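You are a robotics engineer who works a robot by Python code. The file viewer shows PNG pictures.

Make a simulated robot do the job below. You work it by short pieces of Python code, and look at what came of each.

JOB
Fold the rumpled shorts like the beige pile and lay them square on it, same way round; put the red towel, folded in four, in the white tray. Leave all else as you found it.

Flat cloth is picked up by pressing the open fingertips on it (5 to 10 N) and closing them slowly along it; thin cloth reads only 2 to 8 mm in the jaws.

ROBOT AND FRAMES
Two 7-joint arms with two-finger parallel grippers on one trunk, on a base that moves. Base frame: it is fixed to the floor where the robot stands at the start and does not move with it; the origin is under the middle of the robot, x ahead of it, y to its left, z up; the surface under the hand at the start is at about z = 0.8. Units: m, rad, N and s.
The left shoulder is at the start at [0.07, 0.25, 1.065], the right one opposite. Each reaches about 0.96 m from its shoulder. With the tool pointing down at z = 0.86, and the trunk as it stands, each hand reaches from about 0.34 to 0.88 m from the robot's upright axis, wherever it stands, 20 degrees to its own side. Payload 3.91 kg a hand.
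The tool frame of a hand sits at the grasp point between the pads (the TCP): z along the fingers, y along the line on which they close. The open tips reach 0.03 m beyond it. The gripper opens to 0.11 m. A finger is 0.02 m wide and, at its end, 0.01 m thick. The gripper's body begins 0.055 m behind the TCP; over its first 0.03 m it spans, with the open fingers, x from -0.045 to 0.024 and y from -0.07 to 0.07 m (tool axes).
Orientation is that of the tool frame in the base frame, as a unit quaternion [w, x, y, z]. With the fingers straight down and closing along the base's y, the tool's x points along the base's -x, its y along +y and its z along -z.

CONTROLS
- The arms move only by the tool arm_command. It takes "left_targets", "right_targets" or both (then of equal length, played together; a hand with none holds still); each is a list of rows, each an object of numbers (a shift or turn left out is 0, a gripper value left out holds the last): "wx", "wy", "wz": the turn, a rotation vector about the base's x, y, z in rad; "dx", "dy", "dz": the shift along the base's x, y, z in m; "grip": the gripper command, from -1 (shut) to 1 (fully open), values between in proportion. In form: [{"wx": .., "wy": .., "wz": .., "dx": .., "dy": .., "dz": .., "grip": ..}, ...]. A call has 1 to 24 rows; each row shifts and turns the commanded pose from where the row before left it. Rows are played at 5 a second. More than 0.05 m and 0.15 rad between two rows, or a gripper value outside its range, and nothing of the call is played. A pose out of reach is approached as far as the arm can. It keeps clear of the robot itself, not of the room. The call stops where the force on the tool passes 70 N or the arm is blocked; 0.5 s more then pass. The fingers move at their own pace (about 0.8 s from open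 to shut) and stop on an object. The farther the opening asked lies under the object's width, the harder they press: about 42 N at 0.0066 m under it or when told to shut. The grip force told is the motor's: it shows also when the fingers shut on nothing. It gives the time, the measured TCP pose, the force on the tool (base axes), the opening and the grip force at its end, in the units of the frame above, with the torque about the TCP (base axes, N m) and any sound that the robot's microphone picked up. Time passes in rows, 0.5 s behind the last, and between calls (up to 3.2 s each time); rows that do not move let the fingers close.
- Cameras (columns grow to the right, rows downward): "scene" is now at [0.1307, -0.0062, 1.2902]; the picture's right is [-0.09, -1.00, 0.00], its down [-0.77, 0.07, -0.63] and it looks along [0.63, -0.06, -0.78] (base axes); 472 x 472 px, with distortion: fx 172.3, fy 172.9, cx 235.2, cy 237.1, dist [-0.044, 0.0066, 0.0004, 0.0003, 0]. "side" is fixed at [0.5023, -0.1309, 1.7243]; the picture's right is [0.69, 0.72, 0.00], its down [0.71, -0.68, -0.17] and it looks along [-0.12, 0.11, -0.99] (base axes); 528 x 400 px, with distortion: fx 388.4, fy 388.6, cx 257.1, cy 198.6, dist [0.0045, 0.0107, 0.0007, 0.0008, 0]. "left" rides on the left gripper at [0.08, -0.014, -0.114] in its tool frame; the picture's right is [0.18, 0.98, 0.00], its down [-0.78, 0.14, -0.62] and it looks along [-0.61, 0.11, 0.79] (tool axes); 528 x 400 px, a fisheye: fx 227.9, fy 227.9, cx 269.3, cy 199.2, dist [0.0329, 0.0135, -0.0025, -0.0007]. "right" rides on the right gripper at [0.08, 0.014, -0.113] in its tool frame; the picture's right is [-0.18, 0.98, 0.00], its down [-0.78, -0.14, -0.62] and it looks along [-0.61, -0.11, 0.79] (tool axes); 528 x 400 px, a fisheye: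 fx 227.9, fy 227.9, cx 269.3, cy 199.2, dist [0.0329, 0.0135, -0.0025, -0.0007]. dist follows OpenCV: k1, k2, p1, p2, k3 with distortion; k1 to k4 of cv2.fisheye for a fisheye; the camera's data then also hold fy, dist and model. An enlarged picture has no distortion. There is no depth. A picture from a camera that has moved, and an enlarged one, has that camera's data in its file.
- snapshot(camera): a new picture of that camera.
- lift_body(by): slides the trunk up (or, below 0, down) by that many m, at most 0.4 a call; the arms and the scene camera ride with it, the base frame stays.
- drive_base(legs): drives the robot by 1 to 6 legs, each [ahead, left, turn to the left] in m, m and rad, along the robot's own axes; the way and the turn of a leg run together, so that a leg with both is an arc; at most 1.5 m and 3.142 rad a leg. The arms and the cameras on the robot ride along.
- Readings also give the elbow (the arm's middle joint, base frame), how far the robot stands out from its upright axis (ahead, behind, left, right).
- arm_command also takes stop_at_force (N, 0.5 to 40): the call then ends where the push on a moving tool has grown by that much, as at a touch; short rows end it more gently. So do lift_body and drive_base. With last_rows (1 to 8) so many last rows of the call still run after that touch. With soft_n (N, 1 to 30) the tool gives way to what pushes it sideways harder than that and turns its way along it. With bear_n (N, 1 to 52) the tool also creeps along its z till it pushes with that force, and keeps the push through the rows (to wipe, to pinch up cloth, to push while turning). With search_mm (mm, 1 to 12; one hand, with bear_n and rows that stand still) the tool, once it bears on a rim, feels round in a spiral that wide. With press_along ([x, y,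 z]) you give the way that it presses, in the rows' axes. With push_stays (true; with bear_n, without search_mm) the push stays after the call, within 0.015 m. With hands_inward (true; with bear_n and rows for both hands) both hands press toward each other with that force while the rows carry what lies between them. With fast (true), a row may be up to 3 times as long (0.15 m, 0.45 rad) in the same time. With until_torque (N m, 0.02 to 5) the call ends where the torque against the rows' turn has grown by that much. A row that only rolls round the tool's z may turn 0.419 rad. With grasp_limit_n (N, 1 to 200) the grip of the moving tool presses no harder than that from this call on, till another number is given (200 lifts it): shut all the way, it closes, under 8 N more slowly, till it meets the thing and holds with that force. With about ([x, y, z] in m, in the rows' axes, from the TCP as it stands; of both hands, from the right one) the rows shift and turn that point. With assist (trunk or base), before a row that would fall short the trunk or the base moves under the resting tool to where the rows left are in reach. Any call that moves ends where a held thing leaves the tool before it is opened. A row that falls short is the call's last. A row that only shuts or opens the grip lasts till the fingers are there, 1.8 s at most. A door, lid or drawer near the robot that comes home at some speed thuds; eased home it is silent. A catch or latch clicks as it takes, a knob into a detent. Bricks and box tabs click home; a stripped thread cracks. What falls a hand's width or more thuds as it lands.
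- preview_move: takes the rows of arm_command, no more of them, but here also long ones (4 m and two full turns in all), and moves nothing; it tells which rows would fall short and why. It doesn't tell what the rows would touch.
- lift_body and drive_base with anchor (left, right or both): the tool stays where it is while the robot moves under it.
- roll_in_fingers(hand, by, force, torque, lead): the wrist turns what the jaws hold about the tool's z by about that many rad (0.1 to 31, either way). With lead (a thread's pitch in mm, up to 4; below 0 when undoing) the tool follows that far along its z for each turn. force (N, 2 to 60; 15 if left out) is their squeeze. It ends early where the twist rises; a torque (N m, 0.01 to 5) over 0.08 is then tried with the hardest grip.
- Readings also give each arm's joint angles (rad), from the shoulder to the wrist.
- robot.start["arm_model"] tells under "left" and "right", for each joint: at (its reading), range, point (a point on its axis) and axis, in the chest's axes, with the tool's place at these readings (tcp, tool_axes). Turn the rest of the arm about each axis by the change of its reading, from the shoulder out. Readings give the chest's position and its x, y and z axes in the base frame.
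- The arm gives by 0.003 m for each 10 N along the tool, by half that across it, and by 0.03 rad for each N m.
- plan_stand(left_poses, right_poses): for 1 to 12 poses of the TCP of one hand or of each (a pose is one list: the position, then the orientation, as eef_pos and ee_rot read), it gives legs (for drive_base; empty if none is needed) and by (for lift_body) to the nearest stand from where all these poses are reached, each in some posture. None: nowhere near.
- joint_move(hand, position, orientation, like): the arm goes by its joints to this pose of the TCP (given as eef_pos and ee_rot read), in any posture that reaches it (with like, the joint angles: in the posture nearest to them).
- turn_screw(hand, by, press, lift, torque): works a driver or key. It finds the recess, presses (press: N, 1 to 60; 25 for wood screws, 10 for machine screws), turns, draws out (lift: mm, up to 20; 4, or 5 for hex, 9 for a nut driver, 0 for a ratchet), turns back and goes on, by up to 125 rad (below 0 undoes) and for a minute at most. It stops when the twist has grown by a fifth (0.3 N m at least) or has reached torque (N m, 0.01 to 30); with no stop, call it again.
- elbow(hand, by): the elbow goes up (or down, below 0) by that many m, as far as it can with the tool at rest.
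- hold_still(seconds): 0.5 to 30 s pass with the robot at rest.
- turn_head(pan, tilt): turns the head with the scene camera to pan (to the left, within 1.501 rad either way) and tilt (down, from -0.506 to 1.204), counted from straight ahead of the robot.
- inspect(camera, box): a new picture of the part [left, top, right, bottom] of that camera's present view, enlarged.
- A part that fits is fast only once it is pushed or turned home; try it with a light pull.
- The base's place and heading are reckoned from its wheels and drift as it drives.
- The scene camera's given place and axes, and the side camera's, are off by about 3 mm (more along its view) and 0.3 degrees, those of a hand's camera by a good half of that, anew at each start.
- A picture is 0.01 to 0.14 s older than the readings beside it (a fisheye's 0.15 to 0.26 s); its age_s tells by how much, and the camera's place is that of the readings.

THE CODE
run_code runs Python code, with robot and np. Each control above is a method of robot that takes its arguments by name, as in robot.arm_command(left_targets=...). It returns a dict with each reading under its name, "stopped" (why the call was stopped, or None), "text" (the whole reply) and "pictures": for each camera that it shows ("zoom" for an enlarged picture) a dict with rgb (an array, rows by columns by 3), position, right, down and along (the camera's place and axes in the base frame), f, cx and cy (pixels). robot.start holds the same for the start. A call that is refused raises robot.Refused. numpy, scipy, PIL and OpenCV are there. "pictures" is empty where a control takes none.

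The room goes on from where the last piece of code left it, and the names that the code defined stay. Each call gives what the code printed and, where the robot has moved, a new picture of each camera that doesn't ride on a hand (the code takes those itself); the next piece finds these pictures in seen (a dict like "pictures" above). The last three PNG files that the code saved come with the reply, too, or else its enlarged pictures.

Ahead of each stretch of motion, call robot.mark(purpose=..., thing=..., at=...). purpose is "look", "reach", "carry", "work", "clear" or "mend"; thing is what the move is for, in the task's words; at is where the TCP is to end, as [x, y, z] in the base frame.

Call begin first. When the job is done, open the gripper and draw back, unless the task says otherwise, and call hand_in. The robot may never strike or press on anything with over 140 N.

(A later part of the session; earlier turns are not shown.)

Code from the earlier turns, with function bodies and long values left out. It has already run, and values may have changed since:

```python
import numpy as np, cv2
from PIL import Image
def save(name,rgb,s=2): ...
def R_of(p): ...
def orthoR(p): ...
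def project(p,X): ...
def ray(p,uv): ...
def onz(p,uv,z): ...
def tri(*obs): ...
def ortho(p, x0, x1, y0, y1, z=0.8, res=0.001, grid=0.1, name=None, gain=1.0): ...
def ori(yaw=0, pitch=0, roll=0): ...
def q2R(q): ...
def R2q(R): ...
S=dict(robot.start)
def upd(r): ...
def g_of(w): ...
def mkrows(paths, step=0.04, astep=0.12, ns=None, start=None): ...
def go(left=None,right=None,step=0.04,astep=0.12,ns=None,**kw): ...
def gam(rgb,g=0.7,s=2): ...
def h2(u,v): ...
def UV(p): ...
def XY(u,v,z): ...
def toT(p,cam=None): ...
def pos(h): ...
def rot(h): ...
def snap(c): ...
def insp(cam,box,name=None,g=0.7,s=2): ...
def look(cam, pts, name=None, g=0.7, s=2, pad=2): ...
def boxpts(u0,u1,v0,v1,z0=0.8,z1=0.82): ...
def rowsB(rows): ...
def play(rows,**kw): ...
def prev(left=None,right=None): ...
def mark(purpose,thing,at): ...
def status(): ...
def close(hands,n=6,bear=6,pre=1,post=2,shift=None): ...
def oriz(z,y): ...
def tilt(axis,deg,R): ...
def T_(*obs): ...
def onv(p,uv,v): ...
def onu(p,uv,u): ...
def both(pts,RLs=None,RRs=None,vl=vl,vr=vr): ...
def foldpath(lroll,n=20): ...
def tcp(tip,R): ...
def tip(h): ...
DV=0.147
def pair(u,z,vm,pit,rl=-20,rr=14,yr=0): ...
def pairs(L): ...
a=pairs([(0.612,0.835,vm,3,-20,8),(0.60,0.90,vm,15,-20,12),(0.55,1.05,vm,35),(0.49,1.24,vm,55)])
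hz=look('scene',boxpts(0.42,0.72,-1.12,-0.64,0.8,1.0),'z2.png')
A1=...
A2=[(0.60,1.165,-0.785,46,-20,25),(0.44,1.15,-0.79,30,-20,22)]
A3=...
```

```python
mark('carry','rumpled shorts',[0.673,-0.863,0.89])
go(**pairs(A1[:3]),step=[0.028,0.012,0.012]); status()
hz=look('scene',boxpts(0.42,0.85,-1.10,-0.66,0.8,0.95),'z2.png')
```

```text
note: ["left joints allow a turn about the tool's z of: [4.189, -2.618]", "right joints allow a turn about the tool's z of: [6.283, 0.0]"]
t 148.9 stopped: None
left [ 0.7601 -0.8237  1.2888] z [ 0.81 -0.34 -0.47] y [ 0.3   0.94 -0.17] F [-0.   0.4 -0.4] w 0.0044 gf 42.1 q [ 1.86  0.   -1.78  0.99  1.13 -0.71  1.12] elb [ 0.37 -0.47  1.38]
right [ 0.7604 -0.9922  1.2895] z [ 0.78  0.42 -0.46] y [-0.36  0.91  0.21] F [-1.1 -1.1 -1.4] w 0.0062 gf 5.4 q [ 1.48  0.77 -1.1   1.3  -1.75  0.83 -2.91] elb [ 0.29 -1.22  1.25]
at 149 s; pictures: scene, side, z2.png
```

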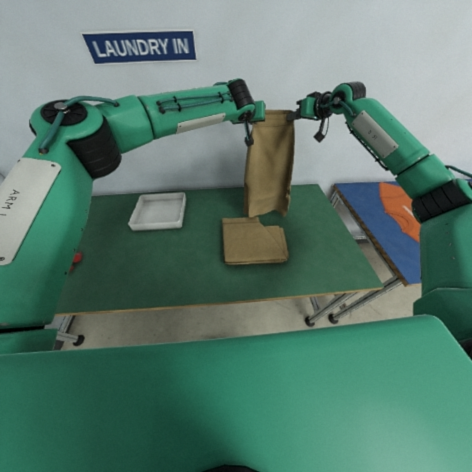

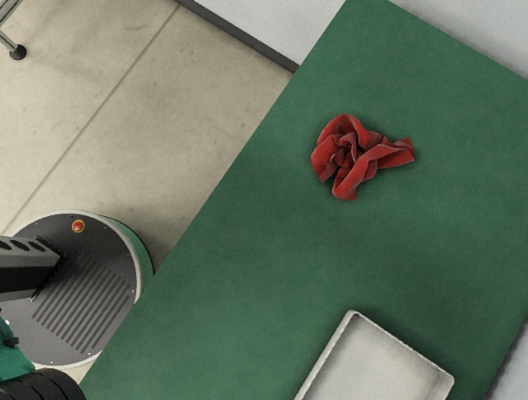

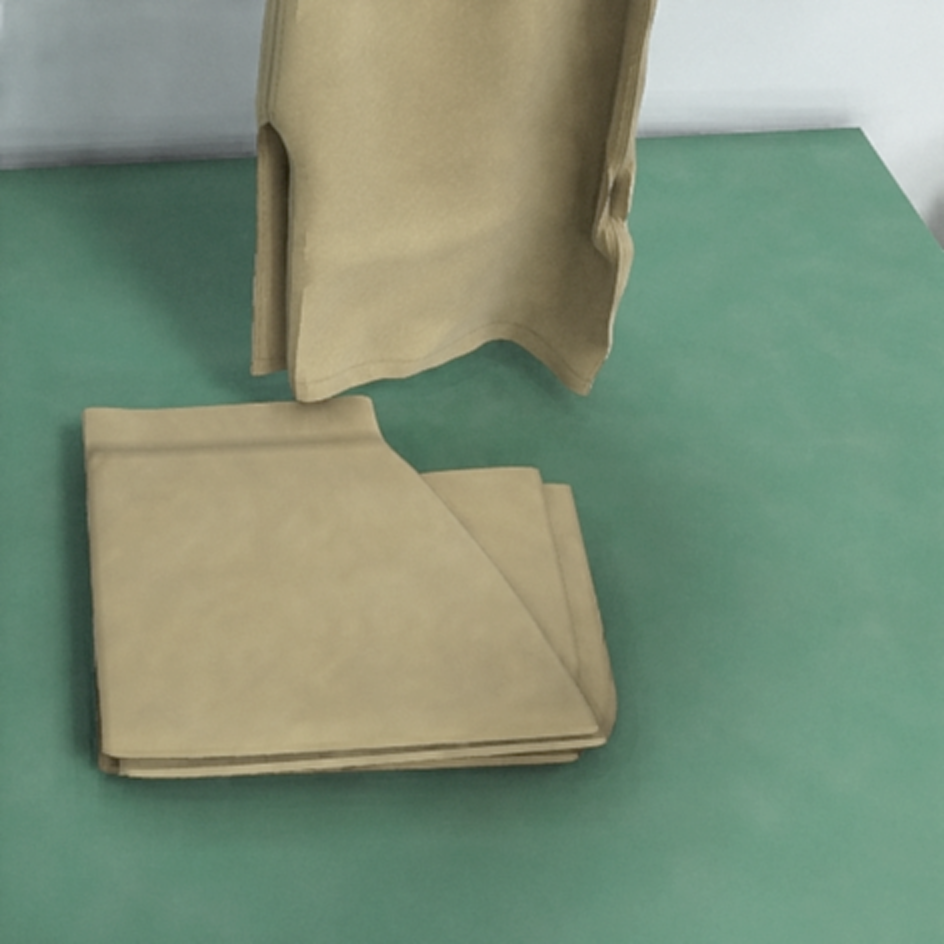

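```python
pile_ref=hz
def px2(p,pts,z): return onz(p,[h2(*q) for q in pts],z).round(4)
PO=px2(hz,[(103,752),(84,408),(369,396),(385,441),(420,474),(538,468),(580,675),(598,735)],0.842); print(PO)
go(**pairs([(0.765,1.245,-0.885,58,-20,24)]+A1[3:]),step=0.014); status()
hz=look('scene',boxpts(0.42,0.85,-1.10,-0.66,0.8,0.95),'z2.png')
```

```text
[[ 0.4426 -0.6949  0.842 ]
 [ 0.7081 -0.6932  0.842 ]
 [ 0.704  -0.8842  0.842 ]
 [ 0.6619 -0.8878  0.842 ]
 [ 0.6313 -0.9052  0.842 ]
 [ 0.6304 -0.9815  0.842 ]
 [ 0.4713 -0.9672  0.842 ]
 [ 0.4315 -0.9669  0.842 ]]
note: ["left joints allow a turn about the tool's z of: [5.061, -2.793]", "right joints allow a turn about the tool's z of: [6.283, -0.698]"]
t 154.1 stopped: None
left [ 0.6578 -0.71    1.1976] z [ 0.74 -0.34 -0.58] y [ 0.27  0.94 -0.21] F [ 0.3 -0.4 -0.6] w 0.0044 gf 41.8 q [ 1.85  0.38 -1.85  1.61  0.96 -0.79  1.43] elb [ 0.35 -0.32  1.37]
right [ 0.6588 -0.8812  1.1963] z [ 0.72  0.42 -0.55] y [-0.33  0.91  0.26] F [-0.6 -1.  -0.5] w 0.0062 gf 5.6 q [ 1.36  0.81 -1.19  1.73 -2.06  0.9  -2.38] elb [ 0.27 -1.23  1.22]
at 154 s; pictures: scene, side, z2.png
```

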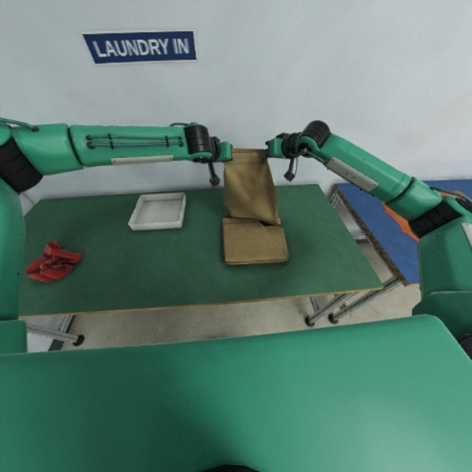

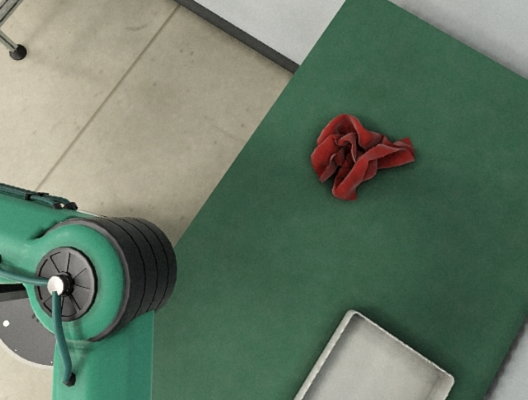

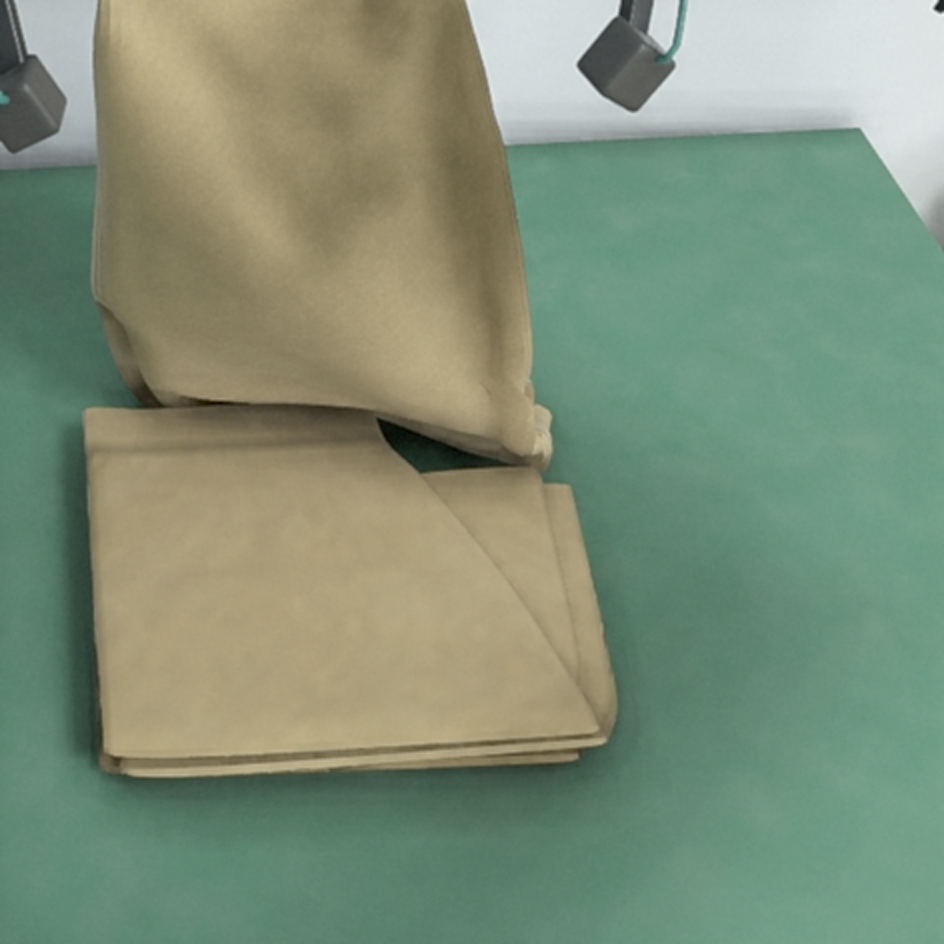

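```python
go(**pairs([(0.60,1.165,-0.787,44,-20,24),(0.44,1.15,-0.79,22,-20,20)]),step=0.018); status()
pl=snap('left');pr=snap('right')
Image.fromarray(np.vstack([gam(pl['rgb'],0.8,1.5),gam(pr['rgb'],0.8,1.5)])).save('z3.png')
B=boxpts(0.45,0.78,-1.05,-0.66,0.84,0.86)
lz=look('left',B);rz=look('right',B); hz=look('scene',boxpts(0.40,0.75,-1.10,-0.62,0.8,0.95),'z2.png')
def outline(im,u1,v1,res,col=(255,0,0)):
    P_=np.array([[(v1-q[1])/res,(u1-q[0])/res] for q in PO]).round().astype(np.int32); cv2.polylines(im,[P_],True,col,1); return im
ims=[outline(ortho(p,0.38,0.82,-1.08,-0.62,z=0.85,res=0.0007,grid=0.05,gain=g),0.82,-0.62,0.0007) for p,g in((lz,1.3),(rz,1.05))]
Image.fromarray(np.hstack(ims)).save('o1.png')
```

```text
note: ["left joints allow a turn about the tool's z of: [4.538, -1.396]", "right joints allow a turn about the tool's z of: [4.887, -1.047]"]
t 158.2 stopped: None
left [ 0.4294 -0.7071  1.1758] z [ 0.36 -0.34 -0.87] y [ 0.13  0.94 -0.31] F [ 0.3 -1.2 -0.3] w 0.0044 gf 42.3 q [ 1.95  0.49 -1.77  2.08  1.45 -1.04  1.59] elb [ 0.32 -0.28  1.4 ]
right [ 0.4291 -0.8737  1.176 ] z [ 0.35  0.35 -0.87] y [-0.13  0.94  0.32] F [-0.2  0.2 -0.9] w 0.0062 gf 5.3 q [ 1.44  0.98 -1.19  2.23 -1.7   1.36 -1.96] elb [ 0.23 -1.27  1.25]
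at 159 s; pictures: scene, side, z3.png, z2.png, o1.png
```

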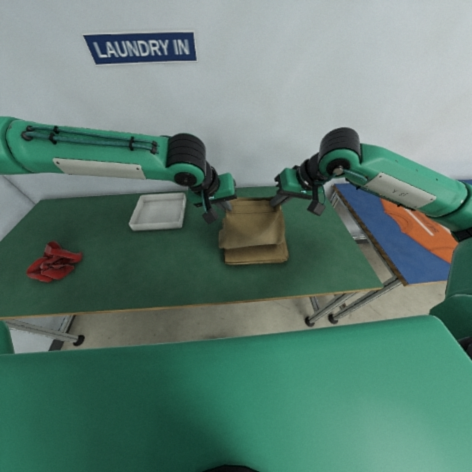

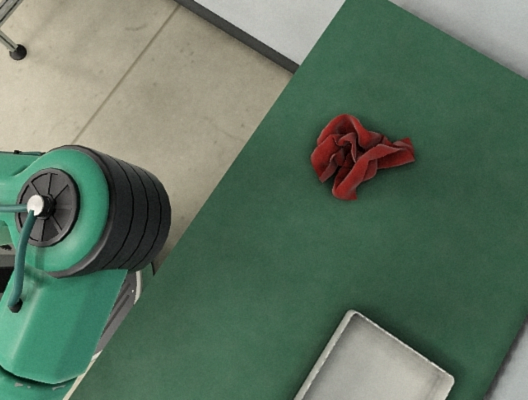

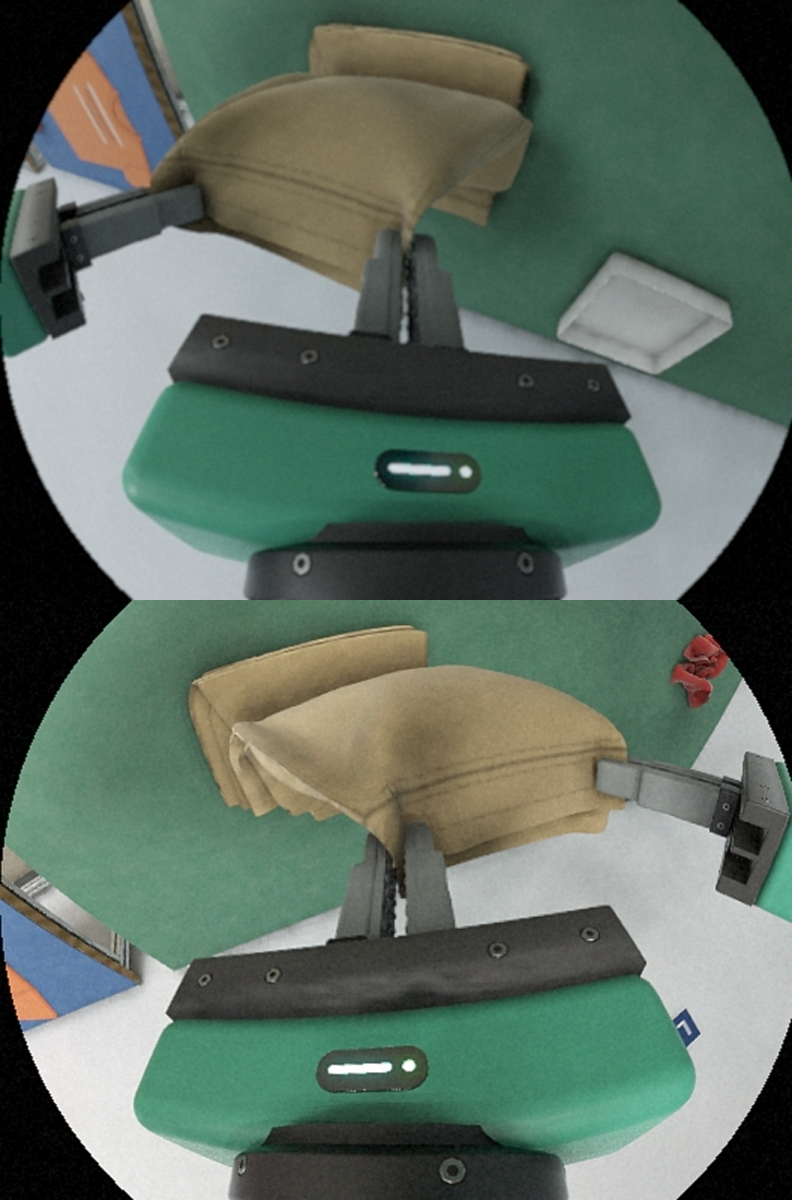

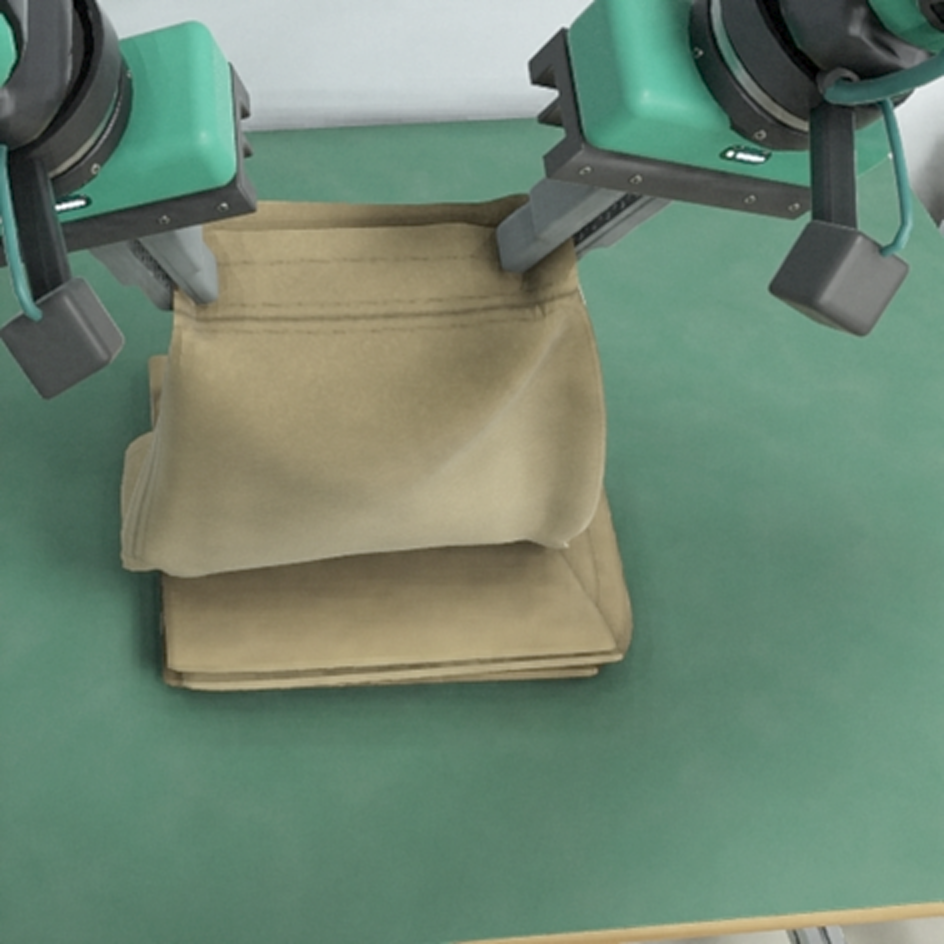

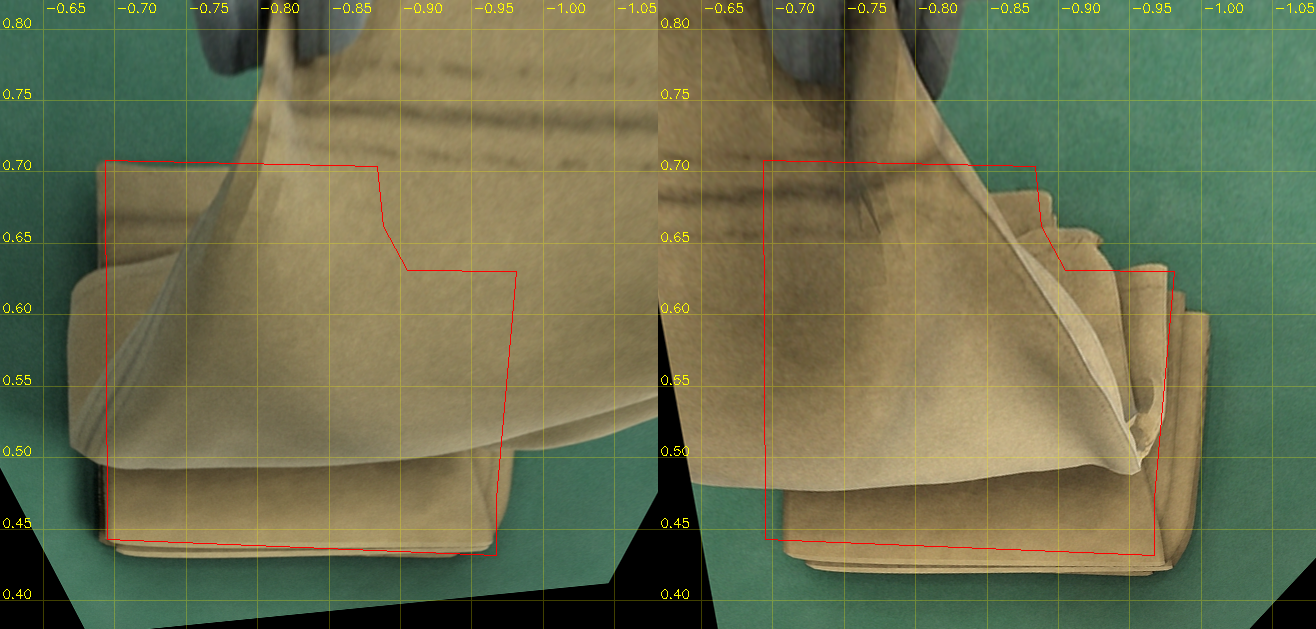

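```python
rz=look('right',boxpts(0.47,0.69,-1.0,-0.88,0.84,0.87),'z1.png'); lz=look('left',boxpts(0.47,0.71,-0.76,-0.65,0.84,0.87),'z2.png')
```

```text
at 159 s; pictures: z1.png, z2.png
```

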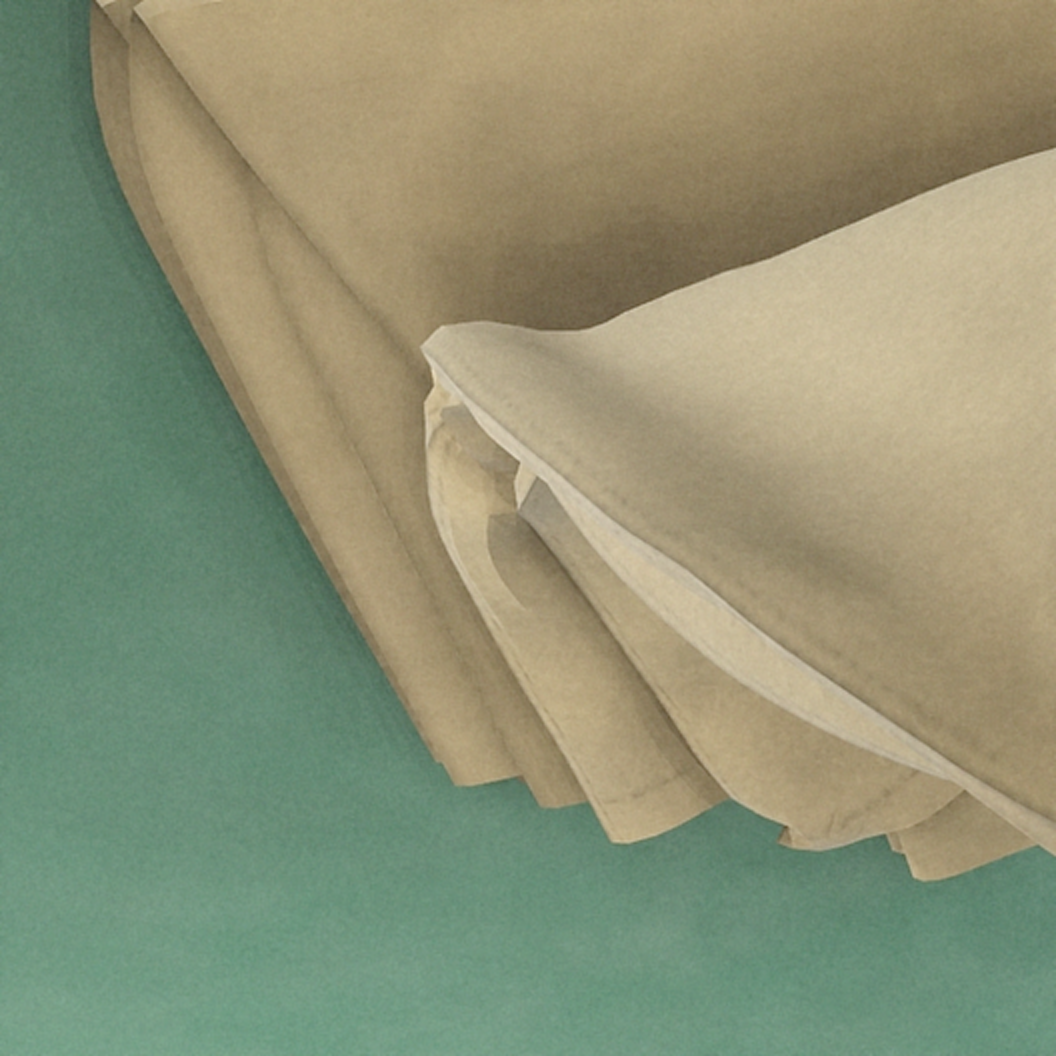

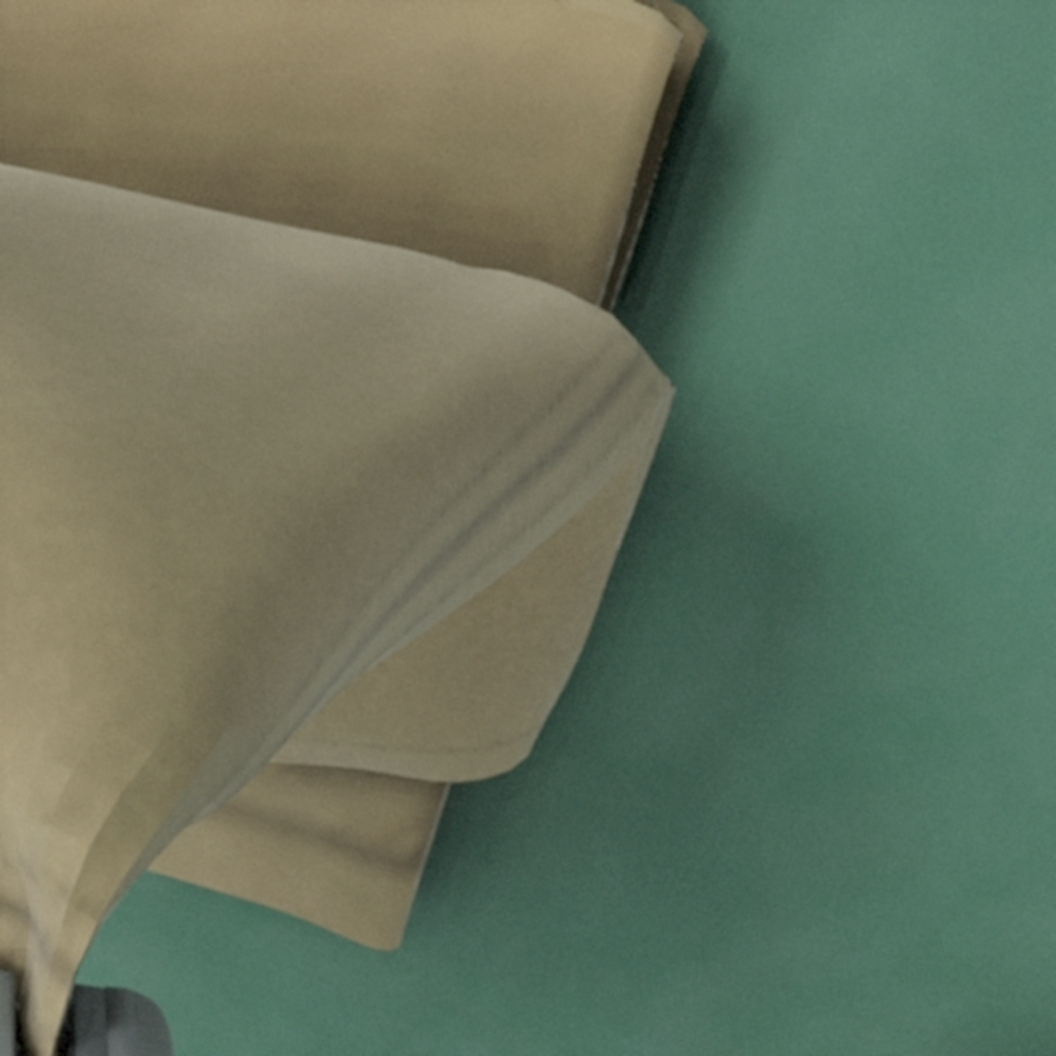

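```python
def pair(u,z,vm,pit,rl=-20,rr=14,dz=0,du=0,yr=0):
    Rl=ori(0,pit,rl);Rr=ori(yr,pit,rr)
    return (tcp([u-du/2,vm+DV/2,z-dz/2],Rl),Rl,None),(tcp([u+du/2,vm-DV/2,z+dz/2],Rr),Rr,None)
a=pairs([(0.50,1.21,-0.81,32,-20,22,0.006),(0.57,1.258,-0.845,42,-20,24,0.014),(0.60,1.268,-0.855,44,-20,24,0.014)])
if prev(**a):
    mark('carry','rumpled shorts',[0.673,-0.863,0.89])
    go(**a,step=0.018); status()
    hz=look('scene',boxpts(0.42,0.75,-1.08,-0.64,0.8,0.98),'z2.png')
    im=outline(ortho(hz,0.38,0.82,-1.08,-0.62,z=0.848,res=0.0005,grid=0.05,gain=1.3),0.82,-0.62,0.0005); Image.fromarray(im).save('o1.png')
```

```text
preview: every row is in reach
note: ["left joints allow a turn about the tool's z of: [4.363, -2.443]", "right joints allow a turn about the tool's z of: [5.76, -0.524]"]
t 161.6 stopped: None
left [ 0.5808 -0.7715  1.2809] z [ 0.65 -0.34 -0.68] y [ 0.23  0.94 -0.25] F [0.2 0.1 0. ] w 0.0044 gf 42.0 q [ 2.    0.29 -1.74  1.66  1.28 -0.99  1.4 ] elb [ 0.34 -0.35  1.43]
right [ 0.5825 -0.9409  1.2945] z [ 0.63  0.41 -0.66] y [-0.28  0.91  0.3 ] F [-1.  -0.7 -1.8] w 0.0062 gf 5.5 q [ 1.51  0.96 -1.07  1.84 -1.75  1.2  -2.42] elb [ 0.23 -1.27  1.26]
at 162 s; pictures: scene, side, z2.png, o1.png
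```

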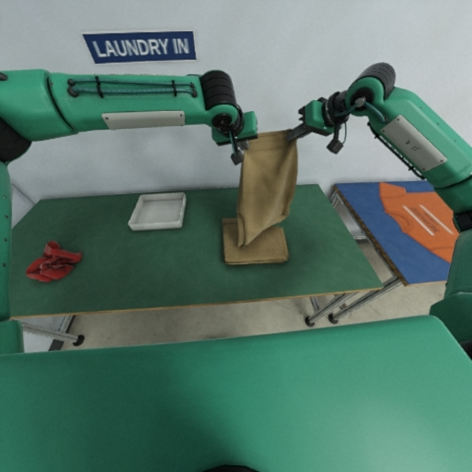

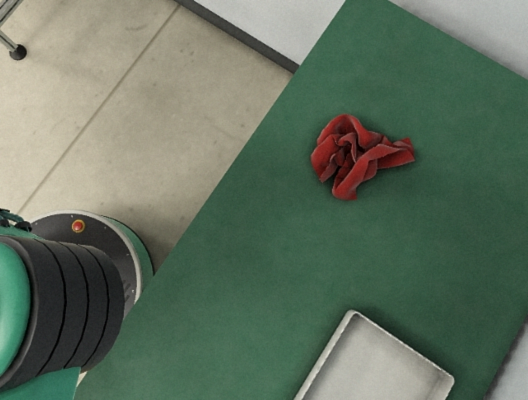

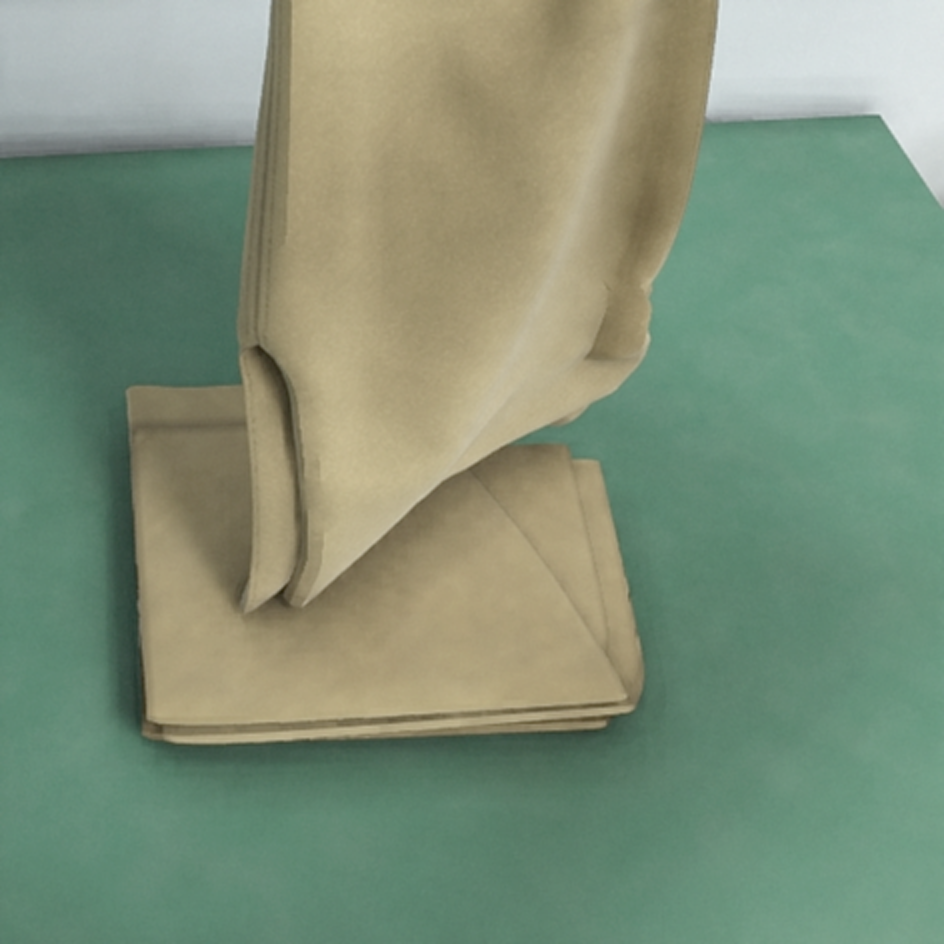

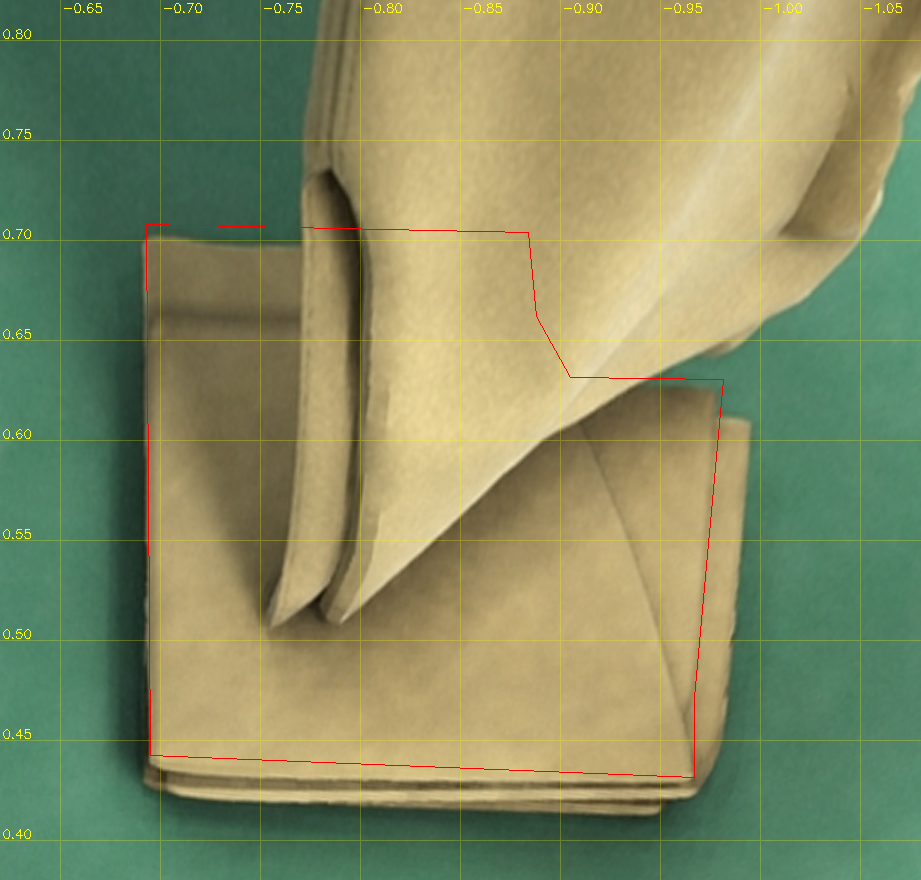

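```python
a=pairs([(0.64,1.315,-0.85,50,-20,24,0.008),(0.73,1.335,-0.845,56,-20,24,0.004)])
if prev(**a):
    mark('mend','rumpled shorts',a['right'][-1][0])
    go(**a,step=0.014); status()
    hz=look('scene',boxpts(0.42,0.80,-1.08,-0.64,0.8,0.98),'z2.png')
    im=outline(ortho(hz,0.38,0.92,-1.10,-0.62,z=0.848,res=0.0006,grid=0.05,gain=1.3),0.92,-0.62,0.0006); Image.fromarray(im).save('o1.png')
```

```text
preview: every row is in reach
note: ["left joints allow a turn about the tool's z of: [4.189, -2.618]", "right joints allow a turn about the tool's z of: [6.283, -0.349]"]
t 167.2 stopped: None
left [ 0.7061 -0.7612  1.3487] z [ 0.78 -0.34 -0.52] y [ 0.28  0.94 -0.19] F [-0.2  0.1  0.1] w 0.0044 gf 42.2 q [ 1.98  0.2  -1.73  1.27  1.24 -0.84  1.13] elb [ 0.35 -0.39  1.42]
right [ 0.7071 -0.9306  1.3515] z [ 0.76  0.4  -0.51] y [-0.34  0.91  0.22] F [-1.3 -1.3 -1.5] w 0.0062 gf 4.9 q [ 1.58  0.74 -1.09  1.47 -1.85  1.04 -2.64] elb [ 0.3  -1.21  1.28]
at 167 s; pictures: scene, side, z2.png, o1.png
```

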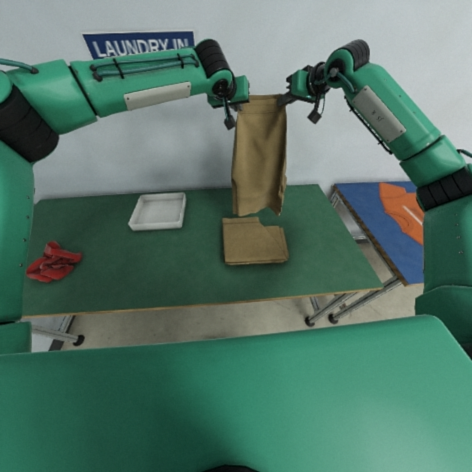

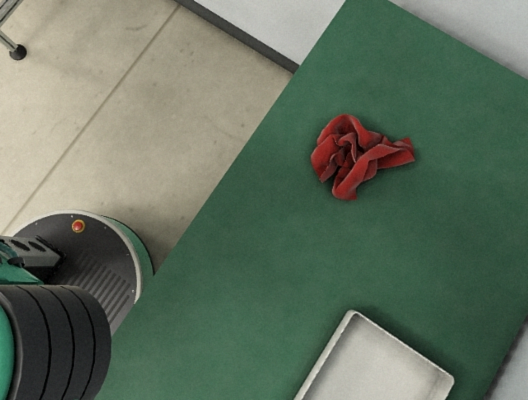

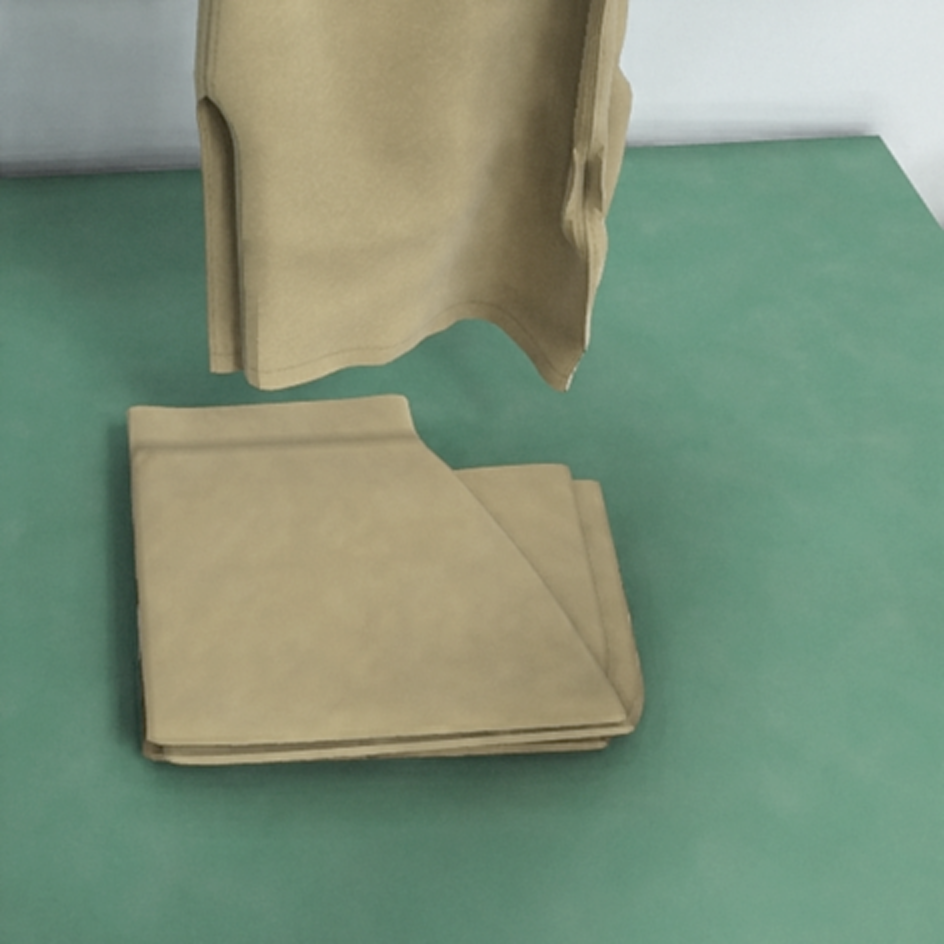

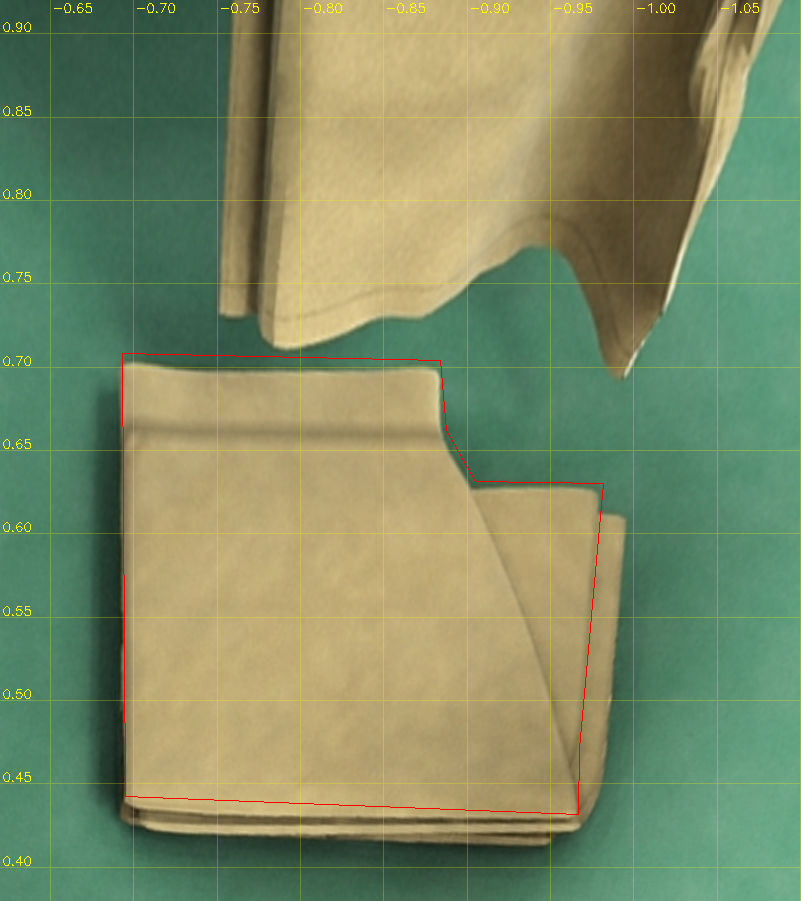

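```python
a=pairs([(0.76,1.31,-0.885,58,-20,23,0.004),(0.765,1.272,-0.895,58,-20,23,0.004),(0.735,1.218,-0.862,56,-20,23,0.004),(0.68,1.18,-0.824,52,-20,24,0.004),(0.60,1.165,-0.818,44,-20,24,0.004),(0.44,1.15,-0.819,22,-20,20,0.004)])
if prev(**a):
    mark('carry','rumpled shorts',[0.673,-0.863,0.89])
    go(**a,step=[0.014,0.012,0.014,0.014,0.018,0.018]); status()
    B=boxpts(0.45,0.78,-1.05,-0.66,0.84,0.86)
    lz=look('left',B);rz=look('right',B); hz=look('scene',boxpts(0.40,0.75,-1.10,-0.62,0.8,0.95),'z2.png')
    ims=[outline(ortho(p,0.38,0.82,-1.08,-0.62,z=0.85,res=0.0007,grid=0.05,gain=g),0.82,-0.62,0.0007) for p,g in((lz,1.3),(rz,1.05))]
    Image.fromarray(np.hstack(ims)).save('o1.png')
    rz=look('right',boxpts(0.47,0.69,-1.02,-0.90,0.84,0.87),'z1.png')
```

```text
preview: every row is in reach
note: ["left joints allow a turn about the tool's z of: [4.538, -1.396]", "right joints allow a turn about the tool's z of: [5.061, -0.873]"]
t 178.1 stopped: None
left [ 0.4291 -0.7351  1.1742] z [ 0.35 -0.34 -0.87] y [ 0.13  0.94 -0.32] F [ 0.2 -1.3 -0.4] w 0.0044 gf 41.8 q [ 1.93  0.42 -1.75  2.03  1.45 -1.06  1.62] elb [ 0.33 -0.3   1.4 ]
right [ 0.4293 -0.9023  1.1782] z [ 0.36  0.34 -0.87] y [-0.13  0.94  0.32] F [-0.8  0.5 -1. ] w 0.0062 gf 5.9 q [ 1.4   1.05 -1.14  2.23 -1.67  1.37 -2.04] elb [ 0.2  -1.29  1.24]
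at 179 s; pictures: scene, side, z2.png, o1.png, z1.png
```

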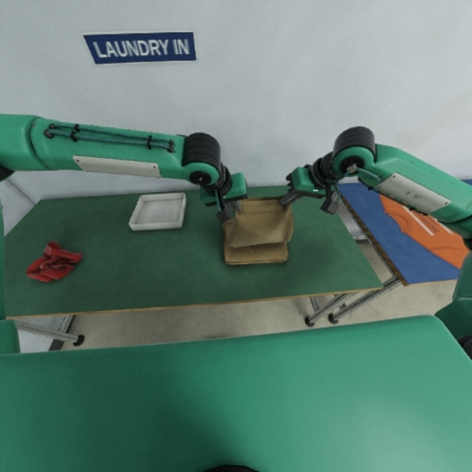

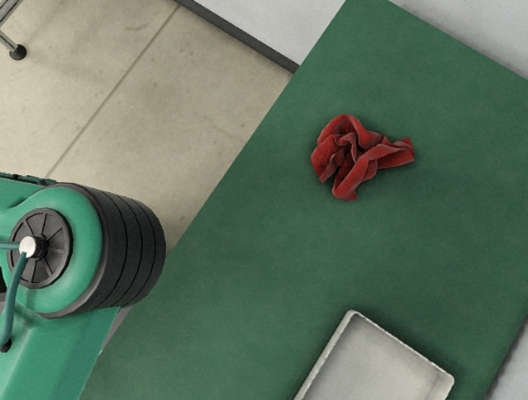

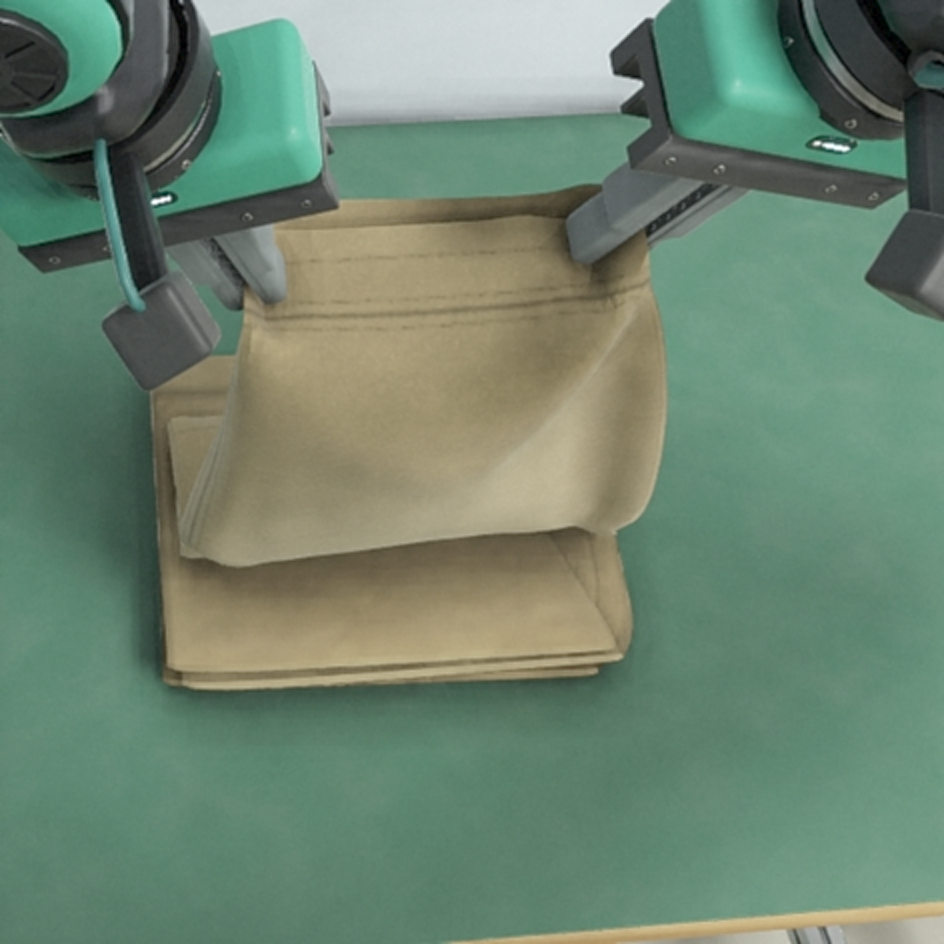

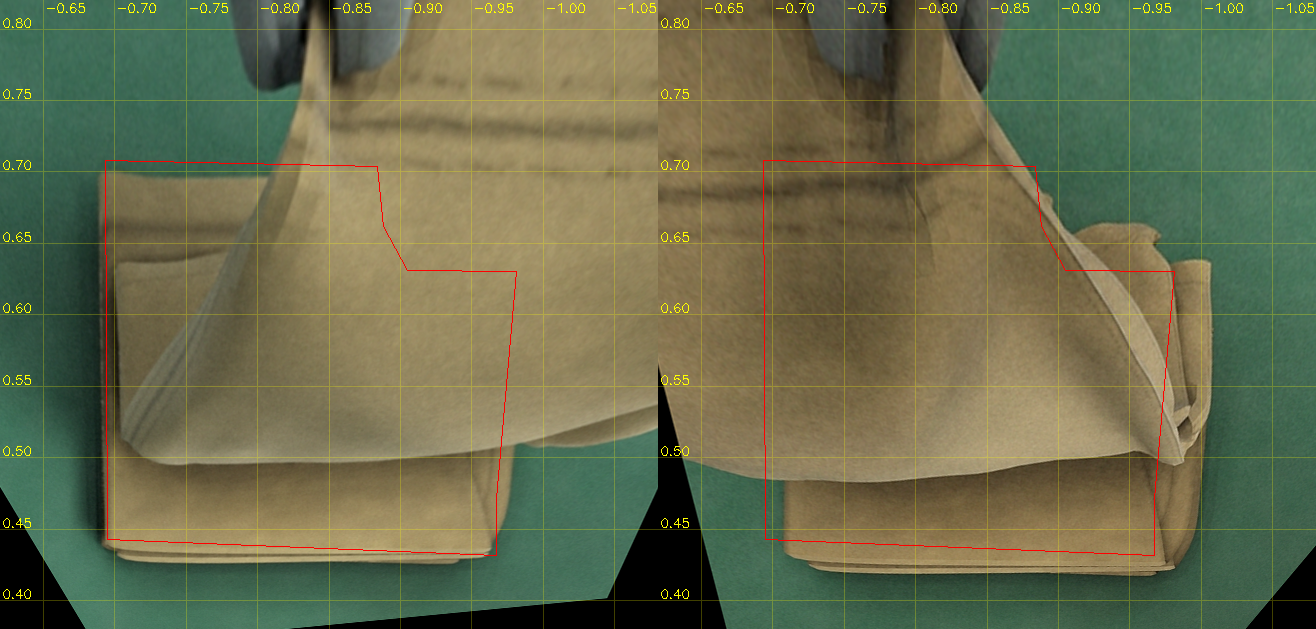

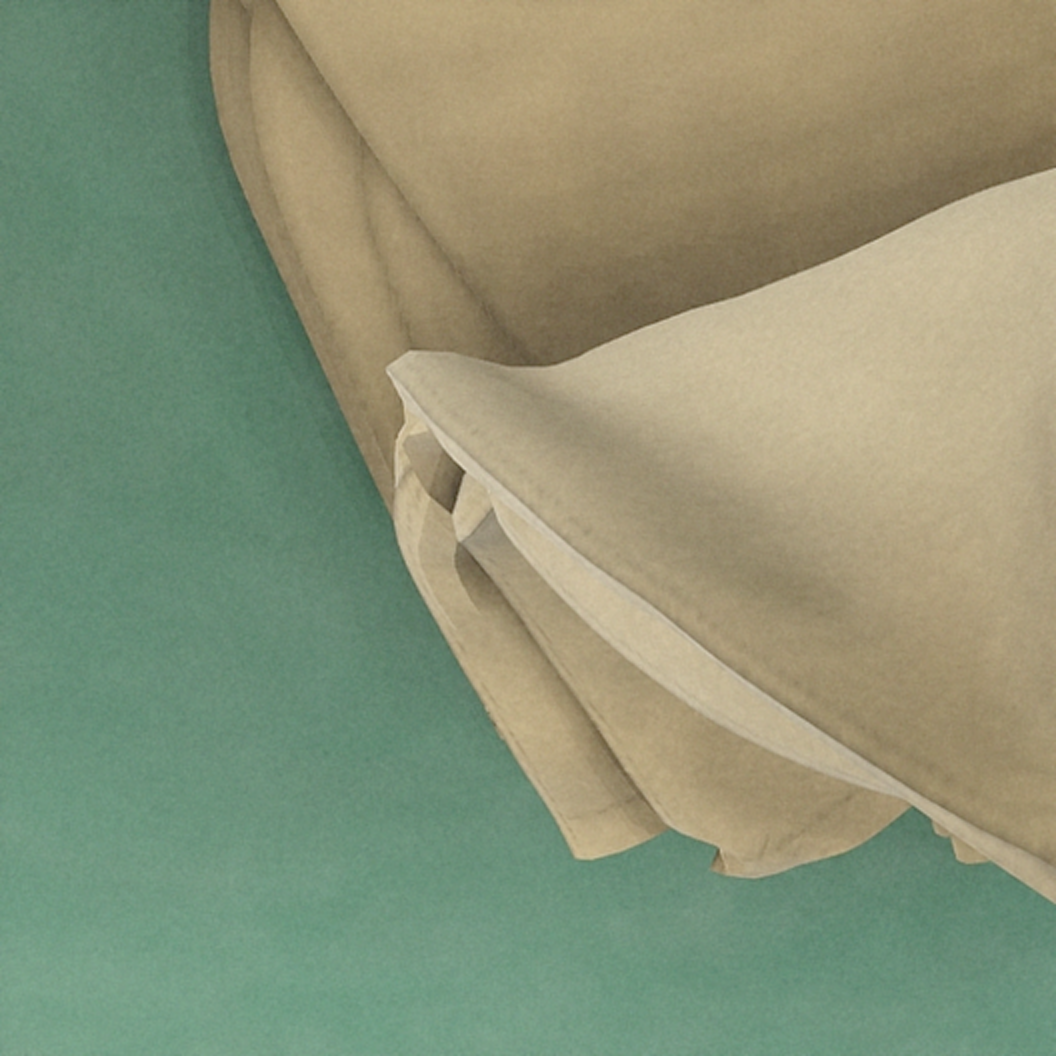

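```python
pts=[(0.42,1.147,-0.818,22,-20,20,0.004),(0.392,1.125,-0.815,20,-20,20,0.004),(0.385,1.095,-0.81,18,-20,20,0.003)]
for k,ang in enumerate([92,75,58,42,27,15]):
    f=(k+1)/6; r_=0.222-0.002*f
    pts.append((0.452+r_*np.cos(np.radians(ang)),0.862+r_*np.sin(np.radians(ang)),-0.81+0.019*f,18-13*f,-20-16*f,20+13*f,0))
pts.append((0.672,0.882,-0.79,4,-38,34,0))
print(np.round(pts,3))
a=pairs(pts)
if prev(**a):
    mark('work','rumpled shorts',a['right'][-1][0])
    go(**a,step=0.022); status()
    B=boxpts(0.40,0.74,-1.03,-0.66,0.84,0.88)
    hz=look('scene',B,'z2.png')
    im=outline(ortho(hz,0.38,0.78,-1.06,-0.62,z=0.865,res=0.0005,grid=0.05,gain=1.3),0.78,-0.62,0.0005); Image.fromarray(im).save('o1.png')
    lz=look('left',boxpts(0.60,0.73,-0.80,-0.67,0.85,0.89));rz=look('right',boxpts(0.58,0.73,-1.0,-0.82,0.85,0.89))
    Image.fromarray(np.hstack([gam(lz['rgb'],0.7,1.3),gam(rz['rgb'],0.8,1.3)])).save('z1.png')
```

```text
[[ 4.2000e-01  1.1470e+00 -8.1800e-01  2.2000e+01 -2.0000e+01  2.0000e+01
   4.0000e-03]
 [ 3.9200e-01  1.1250e+00 -8.1500e-01  2.0000e+01 -2.0000e+01  2.0000e+01
   4.0000e-03]
 [ 3.8500e-01  1.0950e+00 -8.1000e-01  1.8000e+01 -2.0000e+01  2.0000e+01
   3.0000e-03]
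 [ 4.4400e-01  1.0840e+00 -8.0700e-01  1.5833e+01 -2.2667e+01  2.2167e+01
   0.0000e+00]
 [ 5.0900e-01  1.0760e+00 -8.0400e-01  1.3667e+01 -2.5333e+01  2.4333e+01
   0.0000e+00]
 [ 5.6900e-01  1.0490e+00 -8.0100e-01  1.1500e+01 -2.8000e+01  2.6500e+01
   0.0000e+00]
 [ 6.1600e-01  1.0100e+00 -7.9700e-01  9.3330e+00 -3.0667e+01  2.8667e+01
   0.0000e+00]
 [ 6.4800e-01  9.6200e-01 -7.9400e-01  7.1670e+00 -3.3333e+01  3.0833e+01
   0.0000e+00]
 [ 6.6500e-01  9.1900e-01 -7.9100e-01  5.0000e+00 -3.6000e+01  3.3000e+01
   0.0000e+00]
 [ 6.7200e-01  8.8200e-01 -7.9000e-01  4.0000e+00 -3.8000e+01  3.4000e+01
   0.0000e+00]]
preview: every row is in reach
note: ["left joints allow a turn about the tool's z of: [3.316, -2.793]", "right joints allow a turn about the tool's z of: [5.934, 0.0]"]
t 187.5 stopped: None
left [ 0.6719 -0.6987  0.9053] z [ 0.06 -0.61 -0.79] y [ 0.04  0.79 -0.61] F [-0.1  0.2 -0.1] w 0.0044 gf 42.1 q [ 1.27  0.22 -1.57  0.86  1.99 -0.93  0.36] elb [ 0.36 -0.38  1.15]
right [ 0.6697 -0.88    0.906 ] z [ 0.06  0.56 -0.83] y [-0.04  0.83  0.55] F [-0.1 -1.3  0.7] w 0.0062 gf 4.4 q [ 1.11  0.5  -1.19  0.99 -1.44  1.18 -2.86] elb [ 0.31 -1.12  1.12]
at 188 s; pictures: scene, side, z2.png, o1.png, z1.png
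```

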